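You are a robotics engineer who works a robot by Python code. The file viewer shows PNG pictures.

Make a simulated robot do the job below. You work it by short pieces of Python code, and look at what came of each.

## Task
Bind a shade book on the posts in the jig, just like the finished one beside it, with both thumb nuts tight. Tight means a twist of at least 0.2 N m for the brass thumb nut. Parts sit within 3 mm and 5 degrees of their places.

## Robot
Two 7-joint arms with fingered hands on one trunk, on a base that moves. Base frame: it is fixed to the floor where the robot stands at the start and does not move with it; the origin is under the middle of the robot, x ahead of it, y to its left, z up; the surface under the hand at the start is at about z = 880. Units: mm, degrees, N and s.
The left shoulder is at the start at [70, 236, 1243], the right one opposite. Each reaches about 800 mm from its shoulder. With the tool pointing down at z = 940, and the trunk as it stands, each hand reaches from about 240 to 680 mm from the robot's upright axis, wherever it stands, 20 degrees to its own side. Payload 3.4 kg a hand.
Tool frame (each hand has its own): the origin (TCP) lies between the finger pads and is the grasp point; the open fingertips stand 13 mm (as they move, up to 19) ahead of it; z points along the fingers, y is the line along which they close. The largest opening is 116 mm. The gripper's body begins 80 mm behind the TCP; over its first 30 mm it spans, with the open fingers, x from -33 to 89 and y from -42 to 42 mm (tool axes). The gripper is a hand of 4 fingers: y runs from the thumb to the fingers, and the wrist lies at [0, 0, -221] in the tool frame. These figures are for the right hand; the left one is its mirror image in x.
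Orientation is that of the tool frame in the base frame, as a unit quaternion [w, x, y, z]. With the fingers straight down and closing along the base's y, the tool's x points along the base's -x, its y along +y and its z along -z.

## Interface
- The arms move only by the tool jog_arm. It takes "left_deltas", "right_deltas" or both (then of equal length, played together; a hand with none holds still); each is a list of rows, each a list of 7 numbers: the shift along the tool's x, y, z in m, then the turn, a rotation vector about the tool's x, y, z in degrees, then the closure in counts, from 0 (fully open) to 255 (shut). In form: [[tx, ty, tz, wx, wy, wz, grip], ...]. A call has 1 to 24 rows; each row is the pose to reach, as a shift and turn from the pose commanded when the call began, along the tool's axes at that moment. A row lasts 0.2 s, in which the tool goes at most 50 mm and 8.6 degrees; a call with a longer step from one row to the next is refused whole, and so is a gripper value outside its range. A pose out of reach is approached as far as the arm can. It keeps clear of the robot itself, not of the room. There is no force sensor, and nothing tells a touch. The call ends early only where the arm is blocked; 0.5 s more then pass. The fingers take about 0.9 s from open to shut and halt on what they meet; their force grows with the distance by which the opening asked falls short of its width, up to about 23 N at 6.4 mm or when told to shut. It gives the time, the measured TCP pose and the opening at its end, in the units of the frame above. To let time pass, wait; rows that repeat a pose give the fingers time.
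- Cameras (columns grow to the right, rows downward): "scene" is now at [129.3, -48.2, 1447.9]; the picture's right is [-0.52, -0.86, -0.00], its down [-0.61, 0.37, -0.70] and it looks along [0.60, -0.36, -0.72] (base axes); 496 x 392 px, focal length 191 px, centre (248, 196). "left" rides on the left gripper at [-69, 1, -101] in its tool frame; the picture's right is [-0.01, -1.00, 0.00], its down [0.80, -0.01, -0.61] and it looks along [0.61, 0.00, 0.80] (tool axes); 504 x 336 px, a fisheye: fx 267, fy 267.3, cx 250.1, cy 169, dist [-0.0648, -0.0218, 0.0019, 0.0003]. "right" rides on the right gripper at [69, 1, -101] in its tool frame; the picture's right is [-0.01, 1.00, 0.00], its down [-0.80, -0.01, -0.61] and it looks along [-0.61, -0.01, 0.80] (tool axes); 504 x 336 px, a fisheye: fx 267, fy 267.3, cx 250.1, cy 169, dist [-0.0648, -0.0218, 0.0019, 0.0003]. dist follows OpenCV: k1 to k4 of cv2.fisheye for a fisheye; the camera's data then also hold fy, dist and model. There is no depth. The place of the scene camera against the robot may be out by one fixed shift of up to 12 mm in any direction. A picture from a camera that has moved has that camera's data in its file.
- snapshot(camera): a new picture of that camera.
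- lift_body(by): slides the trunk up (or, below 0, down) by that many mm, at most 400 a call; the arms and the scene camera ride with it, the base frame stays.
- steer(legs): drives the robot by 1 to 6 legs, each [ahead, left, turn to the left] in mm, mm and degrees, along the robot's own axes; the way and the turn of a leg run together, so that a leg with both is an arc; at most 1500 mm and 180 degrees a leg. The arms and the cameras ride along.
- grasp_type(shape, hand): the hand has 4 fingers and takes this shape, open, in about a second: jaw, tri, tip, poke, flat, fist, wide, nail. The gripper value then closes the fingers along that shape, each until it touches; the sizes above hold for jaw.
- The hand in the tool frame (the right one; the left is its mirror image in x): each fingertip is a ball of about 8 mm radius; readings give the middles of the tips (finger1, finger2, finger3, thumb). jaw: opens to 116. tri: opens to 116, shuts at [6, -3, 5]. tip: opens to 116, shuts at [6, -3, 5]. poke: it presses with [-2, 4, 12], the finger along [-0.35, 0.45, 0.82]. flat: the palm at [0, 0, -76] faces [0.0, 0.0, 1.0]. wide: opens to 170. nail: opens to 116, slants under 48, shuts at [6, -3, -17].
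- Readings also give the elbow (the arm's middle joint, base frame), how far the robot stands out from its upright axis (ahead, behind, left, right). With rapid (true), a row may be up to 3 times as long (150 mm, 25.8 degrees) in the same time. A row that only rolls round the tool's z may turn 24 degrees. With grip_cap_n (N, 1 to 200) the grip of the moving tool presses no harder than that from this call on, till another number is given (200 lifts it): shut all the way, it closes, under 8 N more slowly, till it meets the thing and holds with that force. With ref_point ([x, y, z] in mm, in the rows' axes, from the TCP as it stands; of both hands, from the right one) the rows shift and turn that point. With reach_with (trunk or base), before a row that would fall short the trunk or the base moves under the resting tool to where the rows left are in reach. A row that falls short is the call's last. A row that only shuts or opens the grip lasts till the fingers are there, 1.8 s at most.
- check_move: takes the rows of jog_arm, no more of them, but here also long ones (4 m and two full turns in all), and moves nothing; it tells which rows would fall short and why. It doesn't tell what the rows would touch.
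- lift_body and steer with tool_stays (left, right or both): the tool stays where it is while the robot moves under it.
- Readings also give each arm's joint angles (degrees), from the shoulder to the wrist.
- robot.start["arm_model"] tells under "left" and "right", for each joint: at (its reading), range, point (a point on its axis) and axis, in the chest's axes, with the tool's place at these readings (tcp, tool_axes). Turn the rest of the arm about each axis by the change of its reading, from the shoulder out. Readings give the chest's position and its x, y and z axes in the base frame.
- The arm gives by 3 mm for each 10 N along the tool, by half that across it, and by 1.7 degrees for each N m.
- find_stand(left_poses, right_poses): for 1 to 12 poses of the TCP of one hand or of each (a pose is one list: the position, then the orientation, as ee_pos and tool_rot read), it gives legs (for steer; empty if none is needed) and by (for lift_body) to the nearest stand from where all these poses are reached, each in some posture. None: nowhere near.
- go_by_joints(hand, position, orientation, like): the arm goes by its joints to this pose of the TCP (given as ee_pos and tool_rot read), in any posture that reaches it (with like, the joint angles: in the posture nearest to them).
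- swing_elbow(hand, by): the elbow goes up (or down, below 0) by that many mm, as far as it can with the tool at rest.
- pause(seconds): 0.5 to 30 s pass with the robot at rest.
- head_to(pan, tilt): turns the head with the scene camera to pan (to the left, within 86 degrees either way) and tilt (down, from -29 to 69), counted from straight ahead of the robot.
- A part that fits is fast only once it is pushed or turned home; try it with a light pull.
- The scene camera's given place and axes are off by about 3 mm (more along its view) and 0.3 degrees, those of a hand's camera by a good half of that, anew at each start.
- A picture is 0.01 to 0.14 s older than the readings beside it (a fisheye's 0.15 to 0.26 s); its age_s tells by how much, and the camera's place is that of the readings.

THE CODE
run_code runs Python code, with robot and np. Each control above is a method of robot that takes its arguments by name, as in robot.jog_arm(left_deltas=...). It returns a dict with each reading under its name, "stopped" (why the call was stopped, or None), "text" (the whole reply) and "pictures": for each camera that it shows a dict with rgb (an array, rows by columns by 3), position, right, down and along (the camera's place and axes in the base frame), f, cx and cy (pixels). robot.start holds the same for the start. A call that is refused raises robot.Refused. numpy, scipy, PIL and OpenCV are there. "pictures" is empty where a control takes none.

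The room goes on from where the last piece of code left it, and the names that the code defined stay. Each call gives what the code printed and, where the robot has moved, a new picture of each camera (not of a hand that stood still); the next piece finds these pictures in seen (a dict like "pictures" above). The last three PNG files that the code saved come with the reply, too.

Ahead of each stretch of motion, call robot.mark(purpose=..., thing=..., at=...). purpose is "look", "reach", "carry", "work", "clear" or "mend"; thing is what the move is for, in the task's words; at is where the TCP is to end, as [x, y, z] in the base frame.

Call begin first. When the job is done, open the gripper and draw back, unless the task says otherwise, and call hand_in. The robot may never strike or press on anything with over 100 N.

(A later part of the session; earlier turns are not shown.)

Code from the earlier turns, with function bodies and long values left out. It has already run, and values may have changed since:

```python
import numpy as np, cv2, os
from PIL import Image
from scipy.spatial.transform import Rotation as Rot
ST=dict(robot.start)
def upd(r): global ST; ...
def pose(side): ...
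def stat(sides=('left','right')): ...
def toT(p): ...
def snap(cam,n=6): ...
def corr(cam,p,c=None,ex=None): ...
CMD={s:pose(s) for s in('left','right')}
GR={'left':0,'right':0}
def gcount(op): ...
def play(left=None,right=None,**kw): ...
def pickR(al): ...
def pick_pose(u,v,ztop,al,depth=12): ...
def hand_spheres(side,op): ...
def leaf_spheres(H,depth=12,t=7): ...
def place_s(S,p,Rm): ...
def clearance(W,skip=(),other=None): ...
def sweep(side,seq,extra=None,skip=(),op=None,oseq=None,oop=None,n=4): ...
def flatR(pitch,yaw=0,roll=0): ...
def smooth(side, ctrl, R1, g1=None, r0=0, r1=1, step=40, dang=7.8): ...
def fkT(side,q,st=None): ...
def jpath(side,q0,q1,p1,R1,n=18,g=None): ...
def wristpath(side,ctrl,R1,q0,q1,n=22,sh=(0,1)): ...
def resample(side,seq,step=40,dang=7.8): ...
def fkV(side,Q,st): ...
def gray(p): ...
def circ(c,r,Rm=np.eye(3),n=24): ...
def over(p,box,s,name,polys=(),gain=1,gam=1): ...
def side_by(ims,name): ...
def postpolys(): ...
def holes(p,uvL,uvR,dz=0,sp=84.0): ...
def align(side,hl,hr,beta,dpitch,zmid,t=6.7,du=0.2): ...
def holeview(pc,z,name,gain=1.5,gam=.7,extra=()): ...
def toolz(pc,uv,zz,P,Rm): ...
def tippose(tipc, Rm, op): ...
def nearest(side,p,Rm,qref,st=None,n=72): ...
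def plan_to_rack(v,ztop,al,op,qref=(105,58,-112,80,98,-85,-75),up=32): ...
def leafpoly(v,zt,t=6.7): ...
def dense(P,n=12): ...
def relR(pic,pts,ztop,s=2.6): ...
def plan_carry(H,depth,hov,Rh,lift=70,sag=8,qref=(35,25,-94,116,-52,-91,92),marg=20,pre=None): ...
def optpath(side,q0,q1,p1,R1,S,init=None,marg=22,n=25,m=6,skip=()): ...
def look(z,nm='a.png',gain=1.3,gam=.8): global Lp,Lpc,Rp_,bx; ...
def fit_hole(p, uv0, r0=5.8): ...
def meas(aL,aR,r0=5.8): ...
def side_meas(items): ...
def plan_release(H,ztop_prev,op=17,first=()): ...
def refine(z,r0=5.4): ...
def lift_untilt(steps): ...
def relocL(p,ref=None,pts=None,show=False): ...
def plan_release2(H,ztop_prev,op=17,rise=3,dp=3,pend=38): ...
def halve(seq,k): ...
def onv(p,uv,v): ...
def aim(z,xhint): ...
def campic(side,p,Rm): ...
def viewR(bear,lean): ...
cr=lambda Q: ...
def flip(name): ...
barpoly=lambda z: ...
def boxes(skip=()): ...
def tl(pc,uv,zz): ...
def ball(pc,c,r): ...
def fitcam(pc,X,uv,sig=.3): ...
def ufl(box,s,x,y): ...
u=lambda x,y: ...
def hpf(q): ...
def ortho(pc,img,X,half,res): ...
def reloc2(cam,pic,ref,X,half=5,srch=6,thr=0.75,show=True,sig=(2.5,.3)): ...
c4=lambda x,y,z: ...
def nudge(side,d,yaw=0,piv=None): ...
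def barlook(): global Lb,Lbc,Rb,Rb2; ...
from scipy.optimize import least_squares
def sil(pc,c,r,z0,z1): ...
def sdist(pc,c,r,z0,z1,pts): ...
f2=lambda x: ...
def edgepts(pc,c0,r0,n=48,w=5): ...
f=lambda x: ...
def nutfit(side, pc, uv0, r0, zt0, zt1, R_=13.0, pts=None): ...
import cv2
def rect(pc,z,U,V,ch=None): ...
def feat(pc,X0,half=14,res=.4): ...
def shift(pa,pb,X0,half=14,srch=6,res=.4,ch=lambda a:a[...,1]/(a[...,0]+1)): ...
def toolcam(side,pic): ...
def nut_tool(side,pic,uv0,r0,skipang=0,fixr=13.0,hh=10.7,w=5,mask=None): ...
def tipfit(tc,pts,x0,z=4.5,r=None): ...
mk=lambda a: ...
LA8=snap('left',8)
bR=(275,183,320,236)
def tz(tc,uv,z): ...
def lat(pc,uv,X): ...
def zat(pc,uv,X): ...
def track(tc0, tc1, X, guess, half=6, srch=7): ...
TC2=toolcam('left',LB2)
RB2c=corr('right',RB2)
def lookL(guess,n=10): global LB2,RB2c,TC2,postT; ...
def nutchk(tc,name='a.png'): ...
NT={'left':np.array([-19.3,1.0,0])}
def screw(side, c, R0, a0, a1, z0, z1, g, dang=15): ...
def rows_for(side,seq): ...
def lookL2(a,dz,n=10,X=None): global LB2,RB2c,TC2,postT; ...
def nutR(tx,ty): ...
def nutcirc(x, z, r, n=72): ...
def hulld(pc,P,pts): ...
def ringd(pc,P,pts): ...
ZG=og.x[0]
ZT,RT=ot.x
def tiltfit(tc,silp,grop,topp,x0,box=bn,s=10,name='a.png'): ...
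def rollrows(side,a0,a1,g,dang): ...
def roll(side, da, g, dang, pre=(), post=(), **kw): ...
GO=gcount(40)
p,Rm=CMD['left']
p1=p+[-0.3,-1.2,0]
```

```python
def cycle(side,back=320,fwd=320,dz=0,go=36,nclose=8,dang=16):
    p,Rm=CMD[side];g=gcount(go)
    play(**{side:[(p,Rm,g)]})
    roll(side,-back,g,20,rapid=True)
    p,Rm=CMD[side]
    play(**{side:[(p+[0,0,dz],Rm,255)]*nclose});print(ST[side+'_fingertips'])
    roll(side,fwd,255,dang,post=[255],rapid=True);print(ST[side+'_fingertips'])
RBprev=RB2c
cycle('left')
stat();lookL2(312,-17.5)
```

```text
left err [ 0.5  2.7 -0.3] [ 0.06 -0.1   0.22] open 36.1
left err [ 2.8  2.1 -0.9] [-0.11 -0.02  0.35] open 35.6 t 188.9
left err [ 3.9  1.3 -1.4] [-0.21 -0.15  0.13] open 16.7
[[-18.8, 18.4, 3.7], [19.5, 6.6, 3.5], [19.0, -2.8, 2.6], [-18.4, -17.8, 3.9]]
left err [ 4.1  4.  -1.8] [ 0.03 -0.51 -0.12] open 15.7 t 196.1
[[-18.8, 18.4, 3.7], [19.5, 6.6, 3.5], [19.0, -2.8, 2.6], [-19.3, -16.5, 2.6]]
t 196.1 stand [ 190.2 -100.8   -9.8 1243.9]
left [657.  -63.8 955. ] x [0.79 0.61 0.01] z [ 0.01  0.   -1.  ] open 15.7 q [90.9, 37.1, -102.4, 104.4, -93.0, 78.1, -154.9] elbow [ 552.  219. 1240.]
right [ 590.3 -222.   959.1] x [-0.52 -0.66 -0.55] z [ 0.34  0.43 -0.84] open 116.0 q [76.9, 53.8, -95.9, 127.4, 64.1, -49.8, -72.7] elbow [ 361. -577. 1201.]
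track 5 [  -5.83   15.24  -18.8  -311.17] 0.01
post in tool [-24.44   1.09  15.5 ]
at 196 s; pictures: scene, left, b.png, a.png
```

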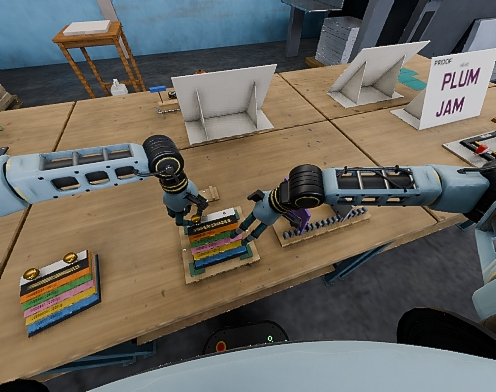

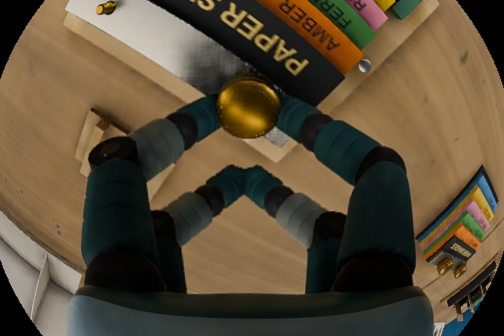

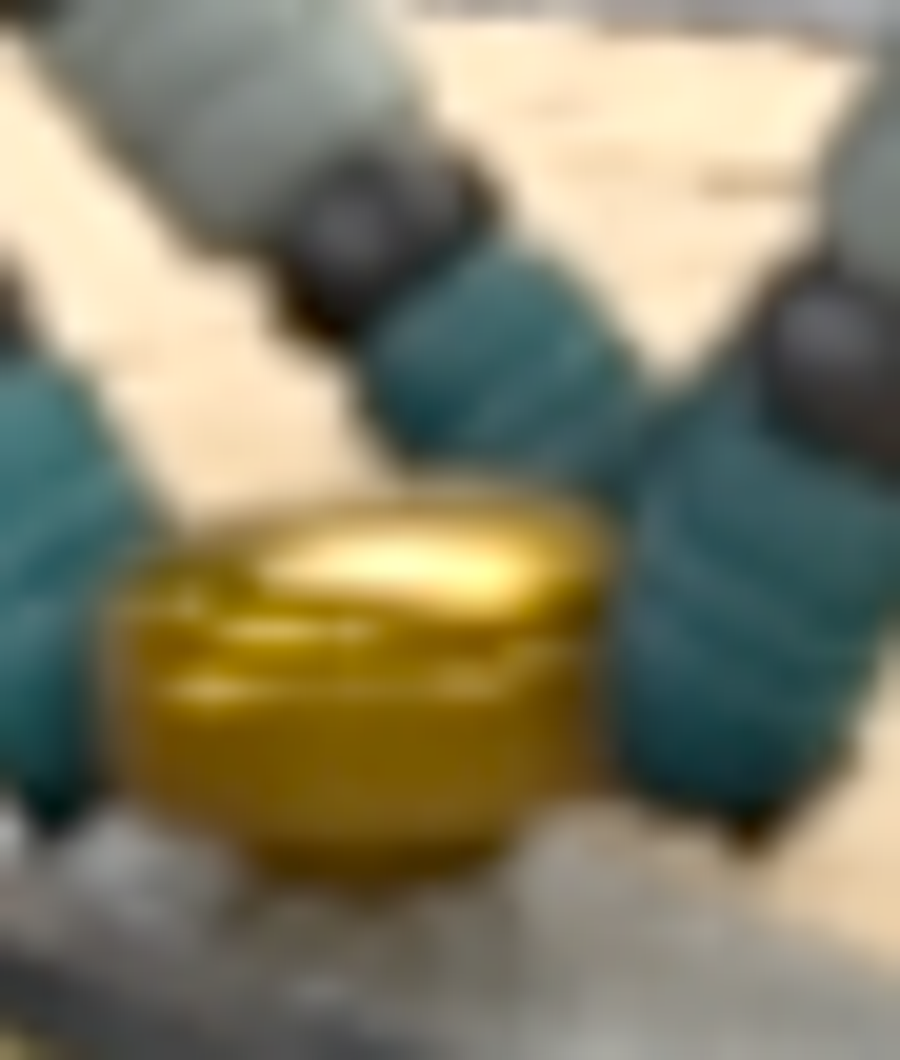

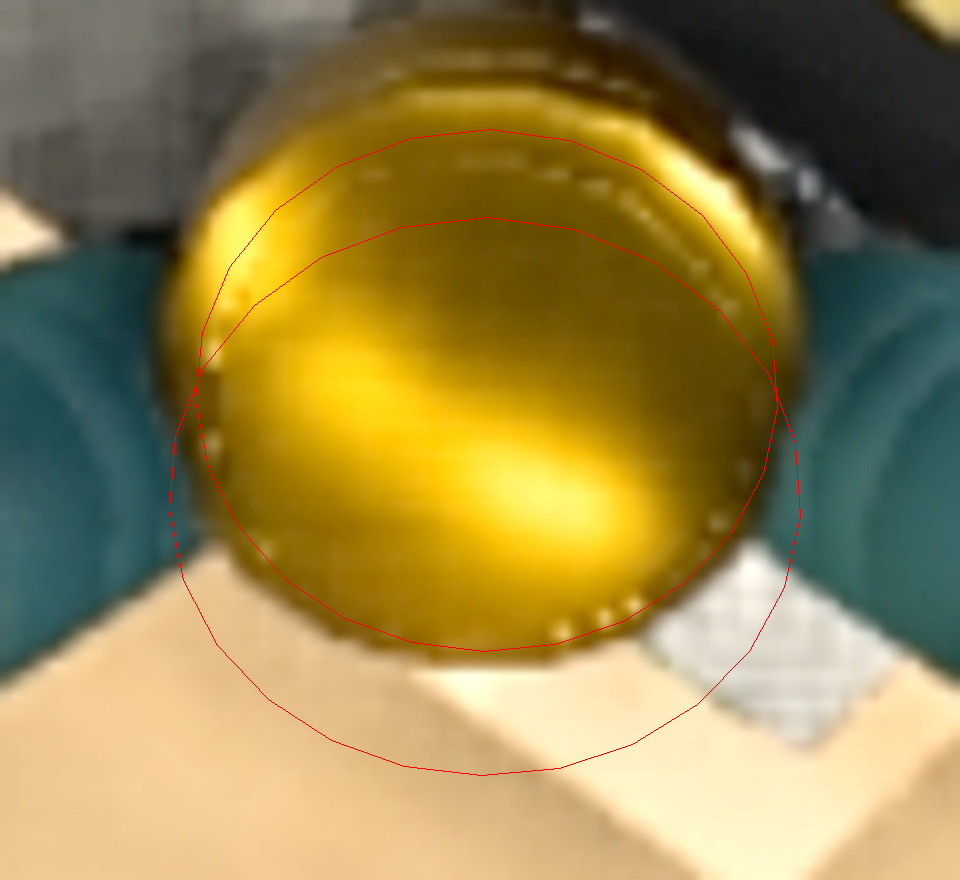

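```python
RB3=corr('right',snap('right',16))
bW=(255,178,335,215)
ims=[over(p,bW,15,None,gain=1.5,gam=.7).rotate(180) for p in(RBprev,RB3)]
im=Image.new('RGB',(ims[0].width,ims[0].height*2));im.paste(ims[0],(0,0));im.paste(ims[1],(0,ims[0].height));im.save('b.png')
xn,base=tiltfit(TC2,[(490,10),(400,22),(600,28),(290,75),(215,165),(160,330),(190,470),(240,570),(340,638),(480,668),(600,648),(700,590),(780,450),(806,320),(780,210)],[(340,88),(400,68),(470,58),(570,70),(640,95)],[(212,350),(212,442),(235,295),(375,176),(490,160),(555,175),(630,202),(700,265),(725,305),(718,522),(635,603),(563,630),(265,548)],[-24,1,2,0,0])
print(postT)
```

```text
nut [-24.97   1.04   1.97   1.3    1.13] base [-24.79   0.83  11.32] rms 0.4
[-24.44   1.09  15.5 ]
at 196 s; pictures: b.png, a.png
```

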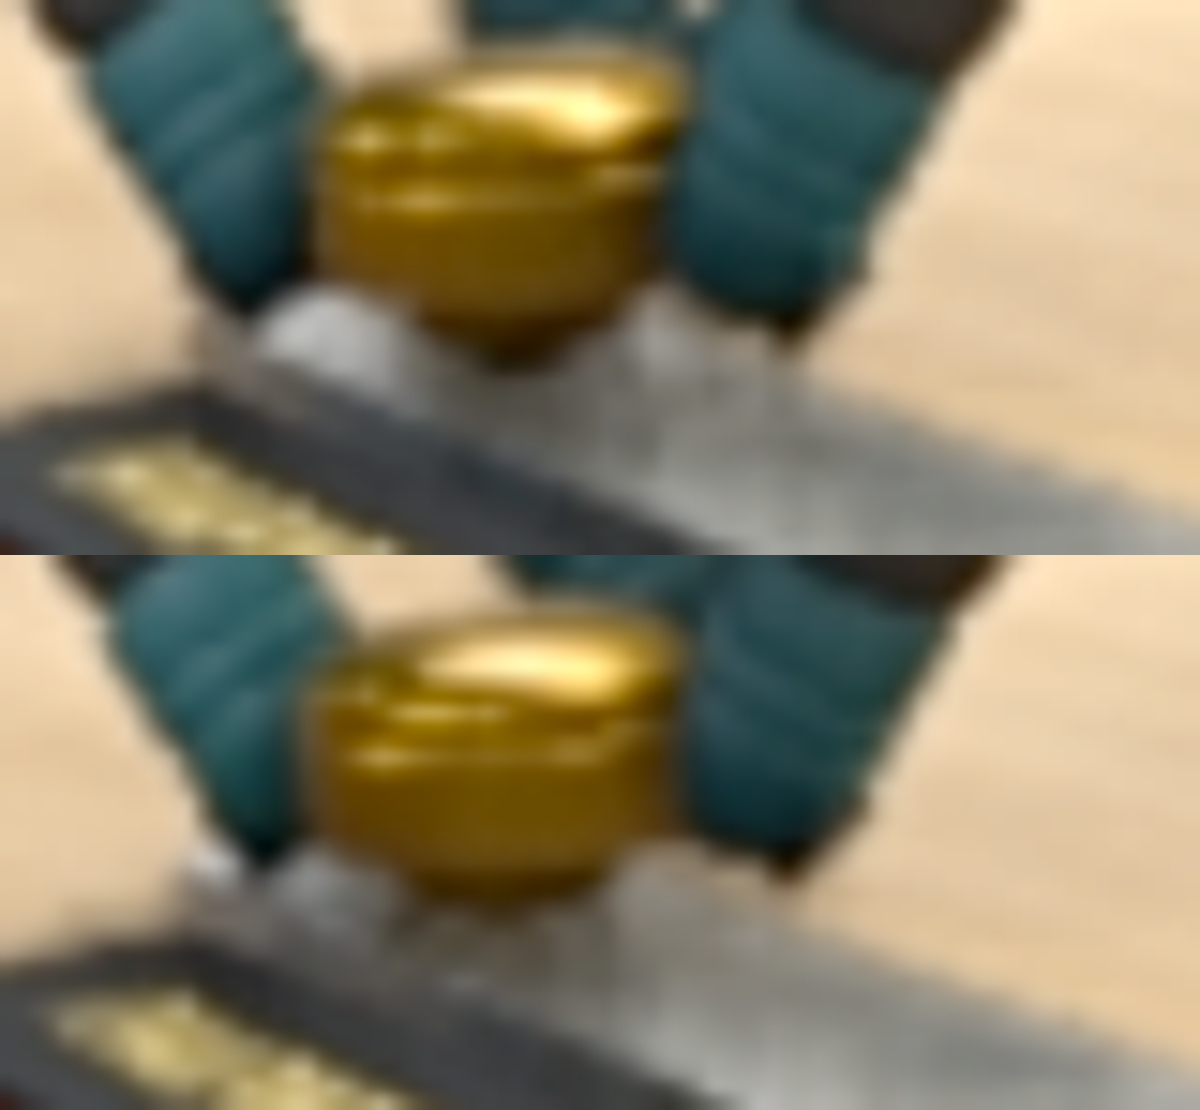

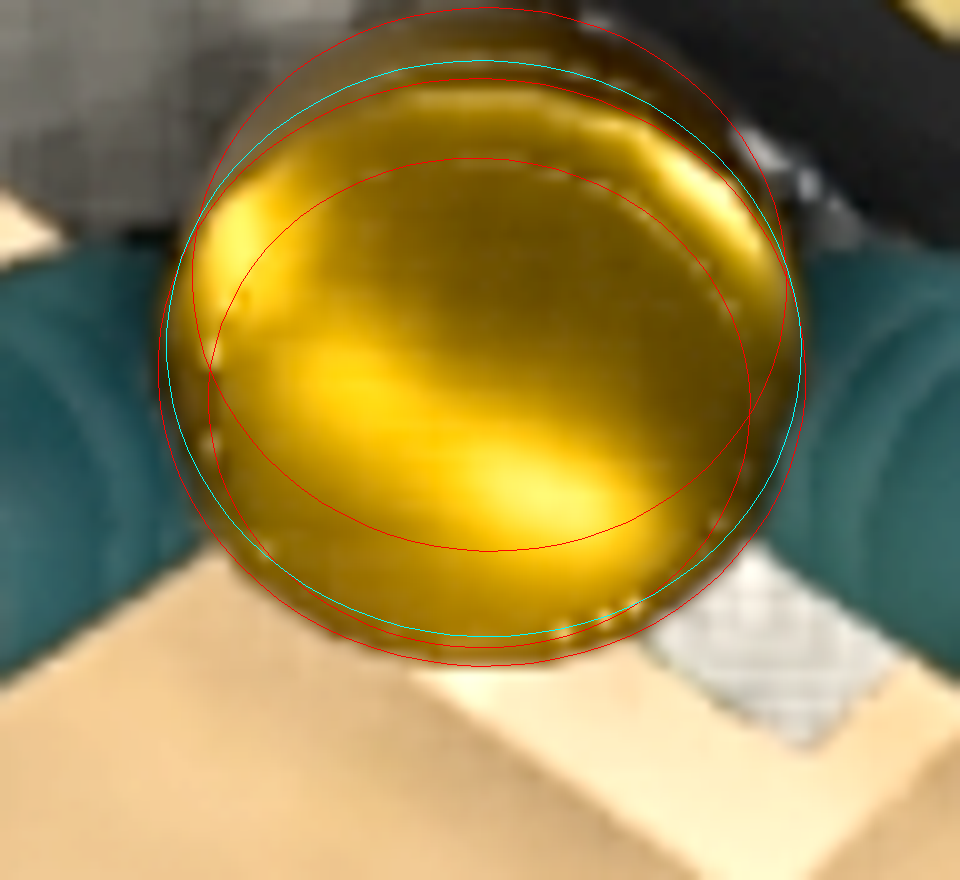

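```python
from scipy.ndimage import binary_fill_holes,binary_opening
def findnut(side,zc=None,n=8,name='a.png',pic=None):
    tc=toolcam(side,snap(side,n) if pic is None else pic);a=tc['rgb'].astype(float);b=a[...,2]/(a[...,0]+4)
    S_=4;x0,y0=200,66;bb=cv2.resize(b[y0:170,x0:300],None,fx=S_,fy=S_,interpolation=cv2.INTER_CUBIC)
    m=binary_opening(binary_fill_holes(bb<.36),iterations=6);lab=cv2.connectedComponents(m.astype(np.uint8))[1];m=lab==lab[(118-y0)*S_,(250-x0)*S_]
    c=max(cv2.findContours(m.astype(np.uint8),cv2.RETR_EXTERNAL,cv2.CHAIN_APPROX_NONE)[0],key=len)[::6,0].astype(float);c=(c+.5)/S_-.5+[x0,y0]
    c=c[c[:,1]>c[:,1].max()-40];sx=-1 if side=='left' else 1
    def f(x,z): 
        X=np.r_[x[:2],z,0,0];return hulld(tc,np.vstack([nutcirc(X,-5.35,12.9),nutcirc(X,5.35,13),nutcirc(X,ZT,RT)]),c)
    o1=least_squares(lambda x:f(x,x[2]),[sx*19,0,3],loss='soft_l1',f_scale=.3);X=np.r_[o1.x,0,0]
    if zc is not None: o=least_squares(lambda x:f(x,zc),o1.x[:2],loss='soft_l1',f_scale=.3);X=np.r_[o.x,zc,0,0]
    print('nut free-z',o1.x.round(2),'used',X[:3].round(2),'rms',np.median(np.abs(o1.fun)).round(2))
    if name: over(tc,(170,60,330,170),7,name,[(nutcirc(X,z,r),'red') for z,r in((-5.35,13),(5.35,13),(ZT,RT))]+[(nutcirc(X,ZG,13),'cyan')],gain=1.7,gam=.7)
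    return X[:3]
print(findnut('left',pic=LA8,name=None))
def back(side,da=320,go=38):
    p,Rm=CMD[side];g=gcount(go)
    play(**{side:[(p,Rm,g)]});roll(side,-da,g,20,rapid=True)
back('left')
X=findnut('left',2.5);print(ST['left_fingertips'])
RB4=corr('right',snap('right',10));over(RB4,bR,20,'b.png',gain=1.6,gam=.65);flip('b.png')
```

```text
nut free-z [-17.86   1.13   4.17] used [-17.86   1.13   4.17] rms 0.29
[-17.86   1.13   4.17]
left err [-0.3  4.8 -1.3] [-0.04 -0.16 -0.12] open 37.8
left err [ 1.3  1.7 -0.4] [-0.13  0.09  0.35] open 37.4 t 201.0
nut free-z [-19.48   0.89   5.47] used [-21.41   0.88   2.5 ] rms 0.16
[[-19.2, 28.7, 5.2], [18.6, 27.6, 4.0], [18.5, -25.8, 3.1], [-18.9, -27.7, 5.1]]
at 201 s; pictures: scene, left, a.png, b.png
```

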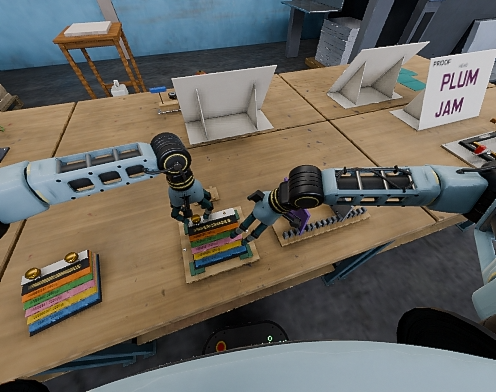

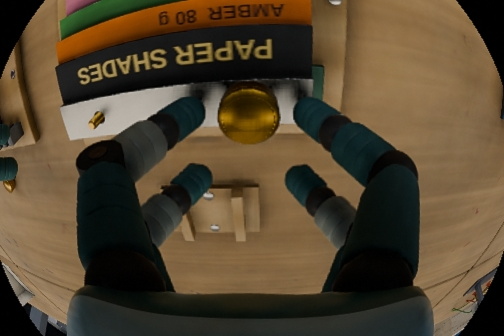

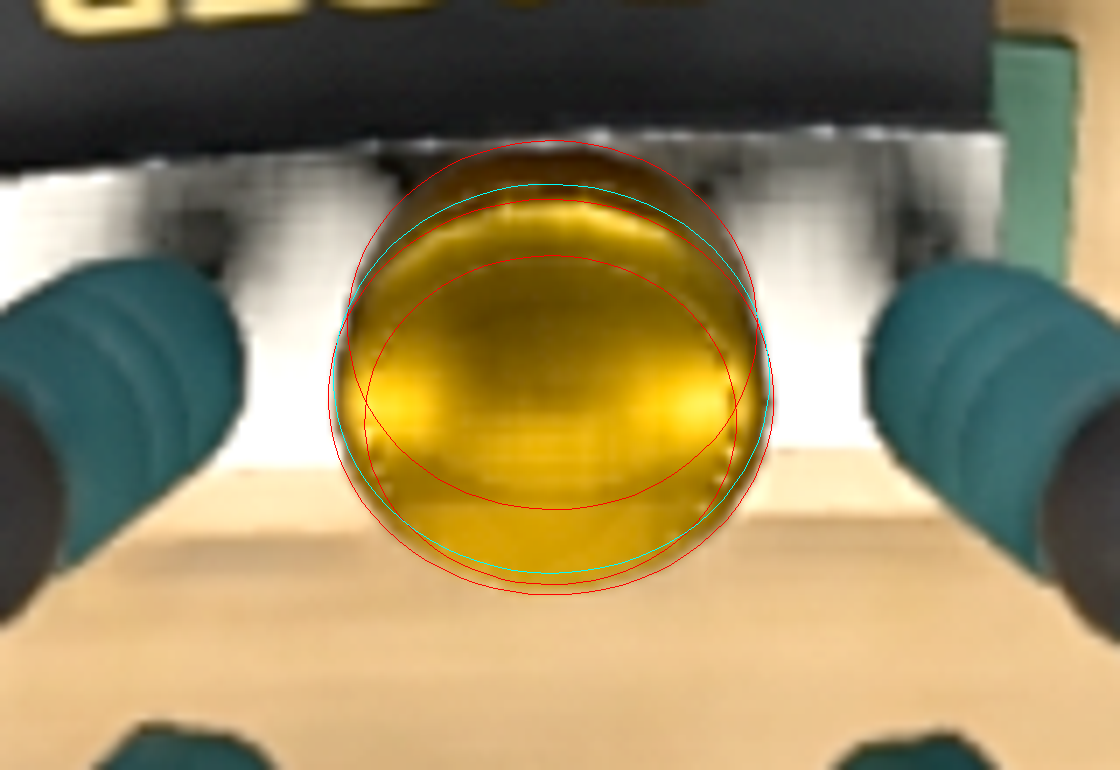

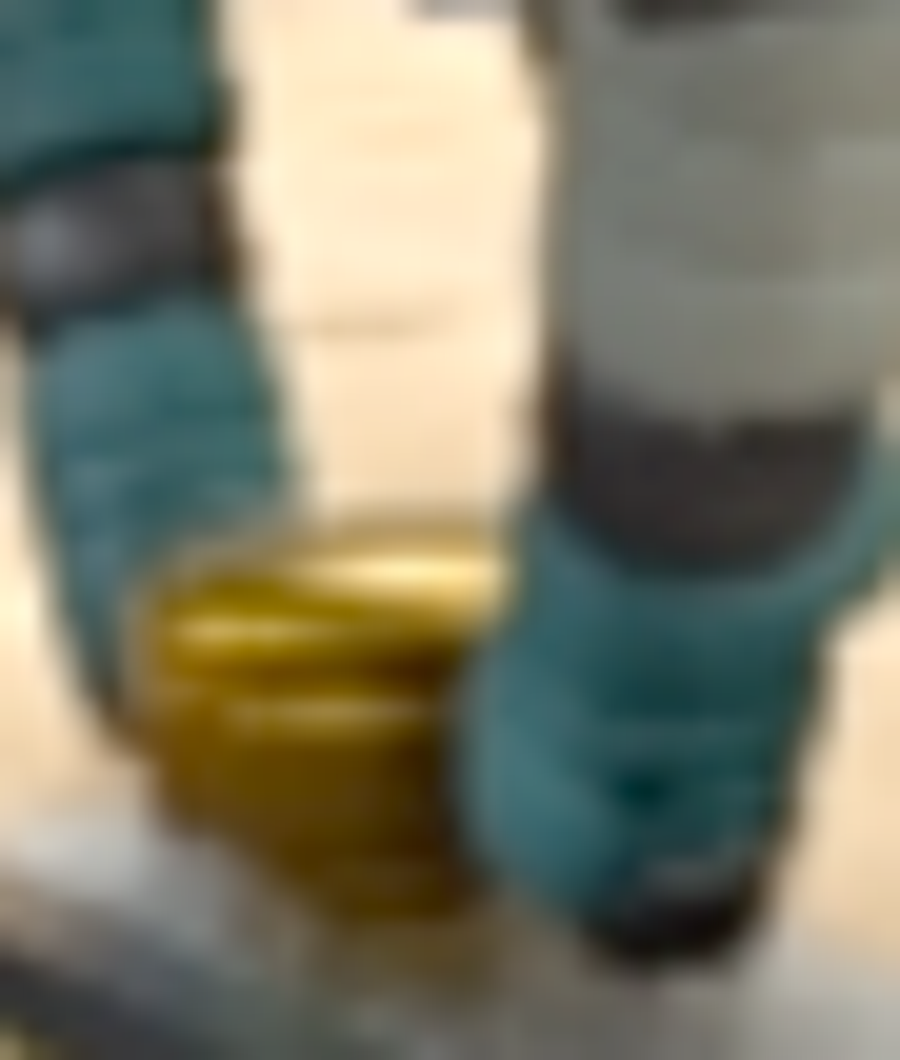

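```python
p,Rm=CMD['left'];p1=p+Rm@np.array([-2.0,0.8,0])
play(left=[(p1,Rm,255)]*8);print(ST['left_fingertips'])
X=findnut('left',4.5,name='c.png');TCa=toolcam('left',snap('left',8))
if abs(X[0]+19.2)<2.2:
    p,Rm=CMD['left'];c=p+Rm@NT['left']
    play(left=screw('left',c,Rm,0,160,p[2],p[2]-0.6,255,16)+[screw('left',c,Rm,0,160,p[2],p[2]-0.6,255,16)[-1]],rapid=True);print(ST['left_fingertips'])
    X=findnut('left',4.5)
RB4=corr('right',snap('right',10));over(RB4,bR,20,'b.png',gain=1.6,gam=.65);flip('b.png')
```

```text
left err [ 0.2  1.7 -0.6] [-0.11 -0.02  0.24] open 18.6
[[-18.7, 17.1, 4.3], [18.6, 6.5, 2.2], [19.2, -3.1, 1.6], [-18.1, -17.7, 2.9]]
nut free-z [-16.88  -0.1    5.22] used [-17.35  -0.11   4.5 ] rms 0.24
left err [4.7 4.5 0.4] [ 0.12 -0.32  0.12] open 18.2
[[-18.7, 17.1, 4.3], [18.6, 6.5, 2.2], [19.2, -3.1, 1.6], [-19.5, -18.7, 3.9]]
nut free-z [-18.06  -0.41   4.53] used [-18.08  -0.41   4.5 ] rms 0.7
at 206 s; pictures: scene, left, c.png, a.png, b.png
```

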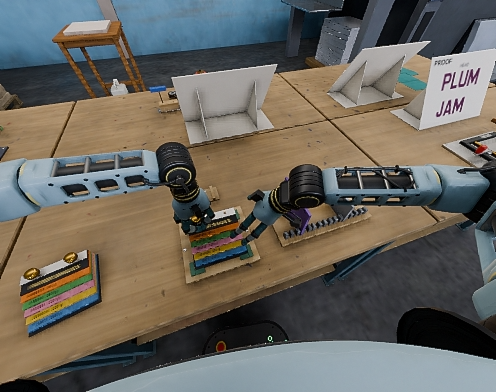

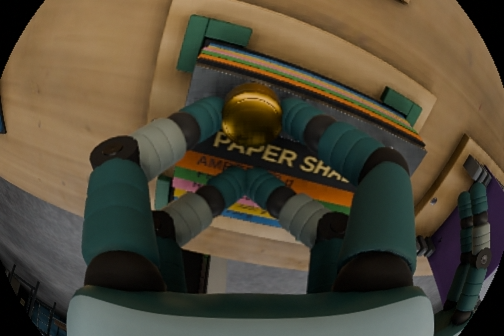

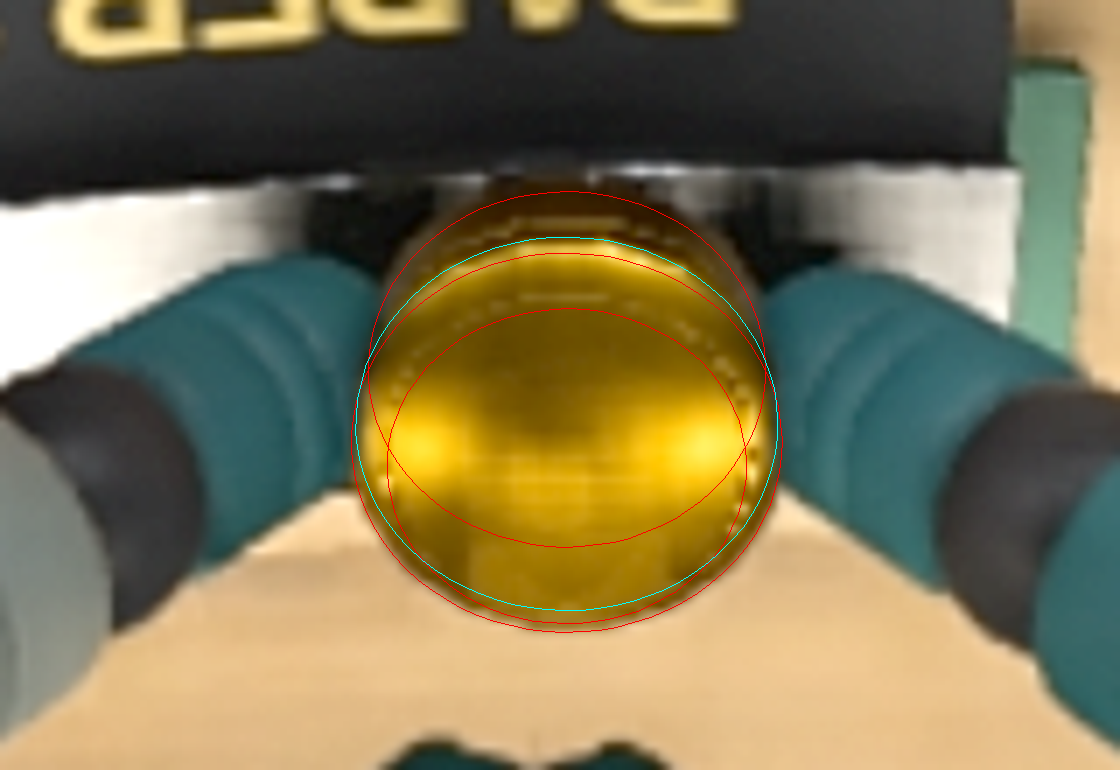

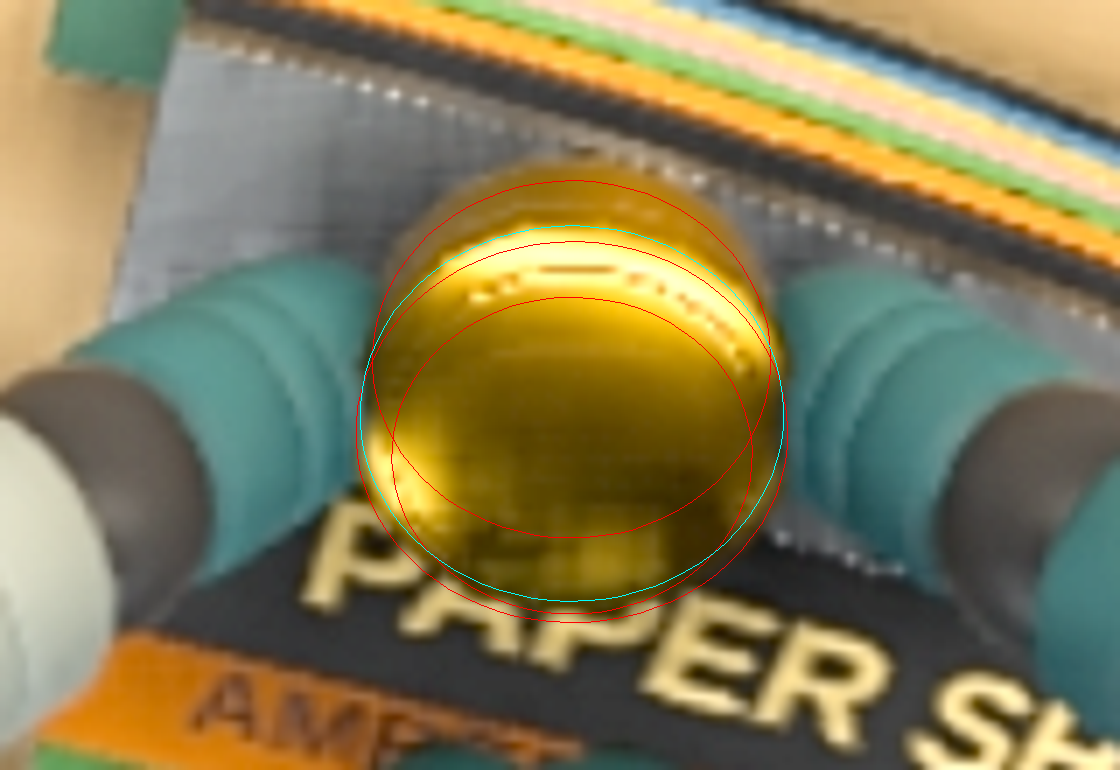

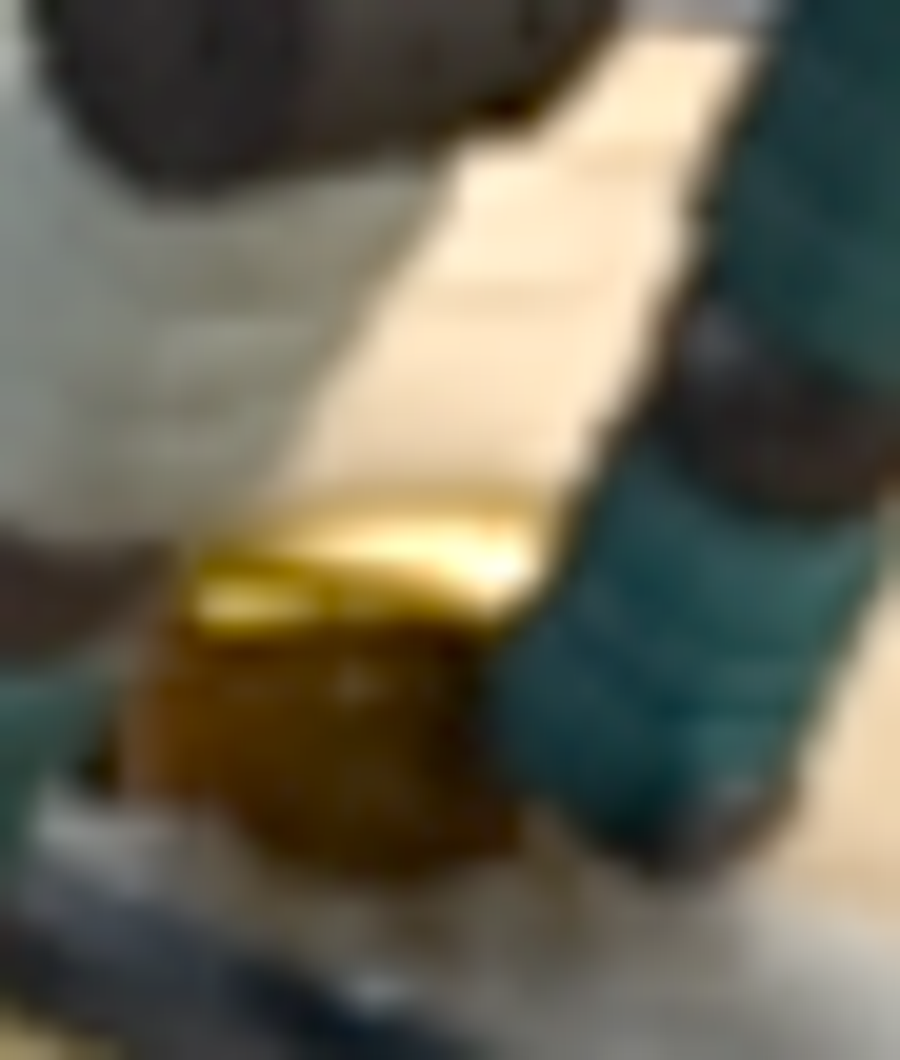

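```python
p,Rm=CMD['left'];c=p+Rm@NT['left']+[1.2,1.0,0]
seq=screw('left',c,Rm,0,160,p[2]-1.0,p[2]-1.5,255,12)
play(left=seq+[seq[-1]]*2,rapid=True);print(ST['left_fingertips']);stat()
LT1=snap('left',12);X=findnut('left',4.5,pic=LT1)
RB5=corr('right',snap('right',10));over(RB5,bR,20,'b.png',gain=1.6,gam=.65);flip('b.png')
```

```text
left err [ 2.8  1.3 -1.5] [-0.14 -0.21 -0.  ] open 17.6
[[-18.8, 18.5, 3.9], [18.6, 6.5, 2.2], [19.2, -3.1, 1.6], [-17.9, -18.1, 3.0]]
t 210.3 stand [ 190.  -100.7   -9.8 1243.3]
left [654.8 -66.2 953.2] x [0.79 0.61 0.  ] z [ 0. -0. -1.] open 17.6 q [90.7, 36.6, -102.6, 103.9, -92.8, 77.7, -154.9] elbow [ 558.  216. 1242.]
right [ 589.2 -222.1  961.4] x [-0.52 -0.66 -0.55] z [ 0.34  0.43 -0.84] open 116.0 q [76.9, 53.7, -95.9, 127.1, 64.2, -49.6, -72.9] elbow [ 361. -574. 1200.]
nut free-z [-17.53   0.41   5.38] used [-18.12   0.41   4.5 ] rms 0.23
at 210 s; pictures: scene, left, a.png, b.png
```

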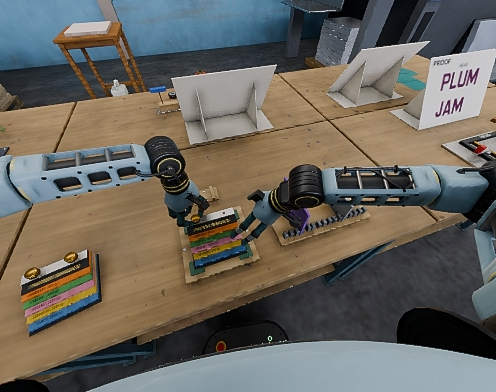

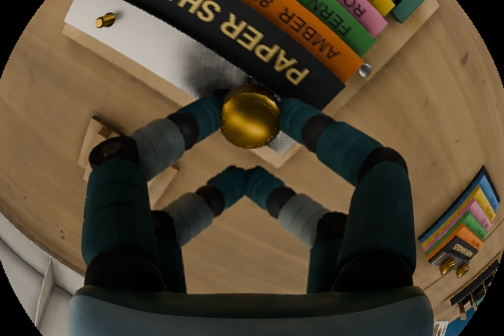

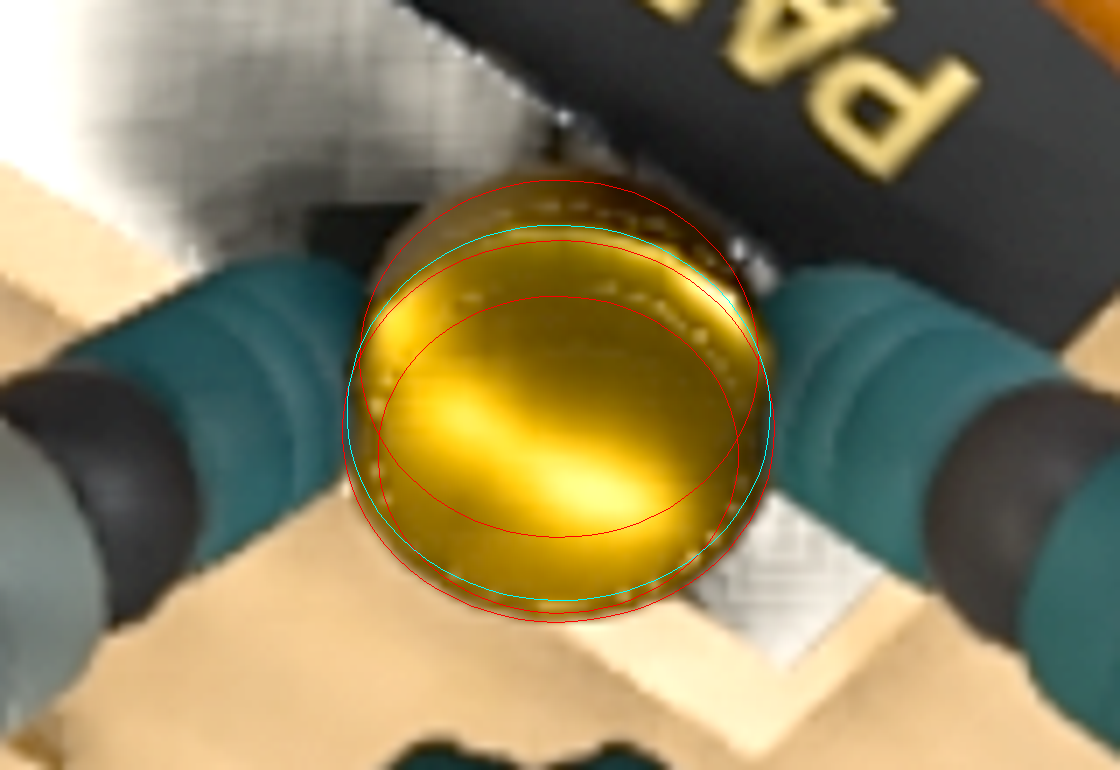

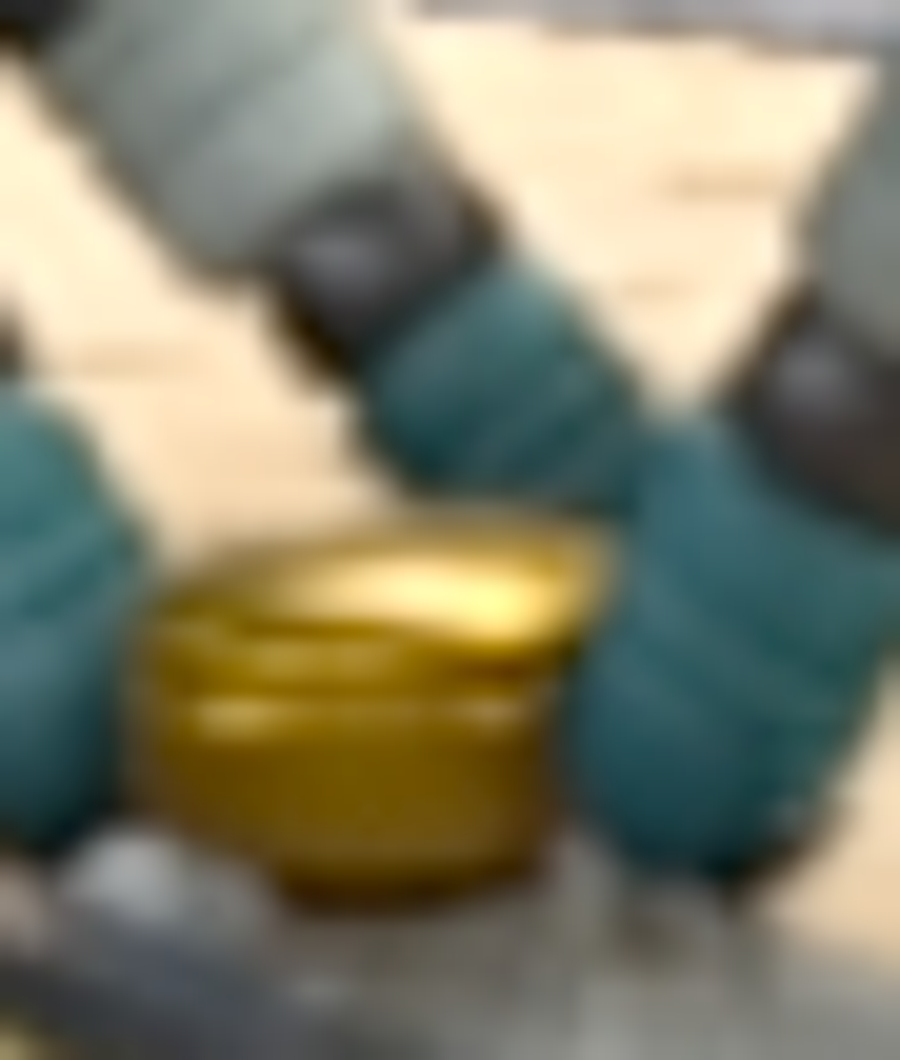

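```python
def yawdiff(picA,picB,side,pts,zs):
    tA,tB=toolcam(side,picA),toolcam(side,picB);X=[tz(tA,uv,z) for uv,z in zip(pts,zs)]
    return track(tA,tB,X,[0,0,0,0],half=9,srch=5)
p,Rm=CMD['left'];g=gcount(38)
play(left=[(p,Rm,g)]*3)
LT2=snap('left',12);X=findnut('left',4.5,pic=LT2)
print('jig/table');yawdiff(LT1,LT2,'left',[(365,70),(405,10),(420,20),(95,125),(75,160),(450,265),(460,200),(440,230)],[68,60,68,60,70,15,70,45])
print('title');yawdiff(LT1,LT2,'left',[(295,72),(275,55),(250,38),(225,22),(200,8)],[19]*5)
RB6=corr('right',snap('right',14));over(RB6,bR,20,'b.png',gain=1.6,gam=.65);flip('b.png')
ims=[over(p,bW,15,None,gain=1.5,gam=.7).rotate(180) for p in(RB4,RB5,RB6)]
im=Image.new('RGB',(ims[0].width,ims[0].height*2));im.paste(ims[1],(0,0));im.paste(ims[2],(0,ims[0].height));im.save('c.png')
```

```text
left err [ 1.7  2.3 -1.7] [-0.14 -0.21 -0.  ] open 38.1
nut free-z [-19.62   0.46   3.39] used [-18.89   0.48   4.5 ] rms 0.16
jig/table
track 7 [-0.59 -0.04  0.22  0.13] 0.38
title
track 5 [-0.4  -0.14  0.63 -0.04] 0.14
at 212 s; pictures: scene, left, a.png, b.png, c.png
```

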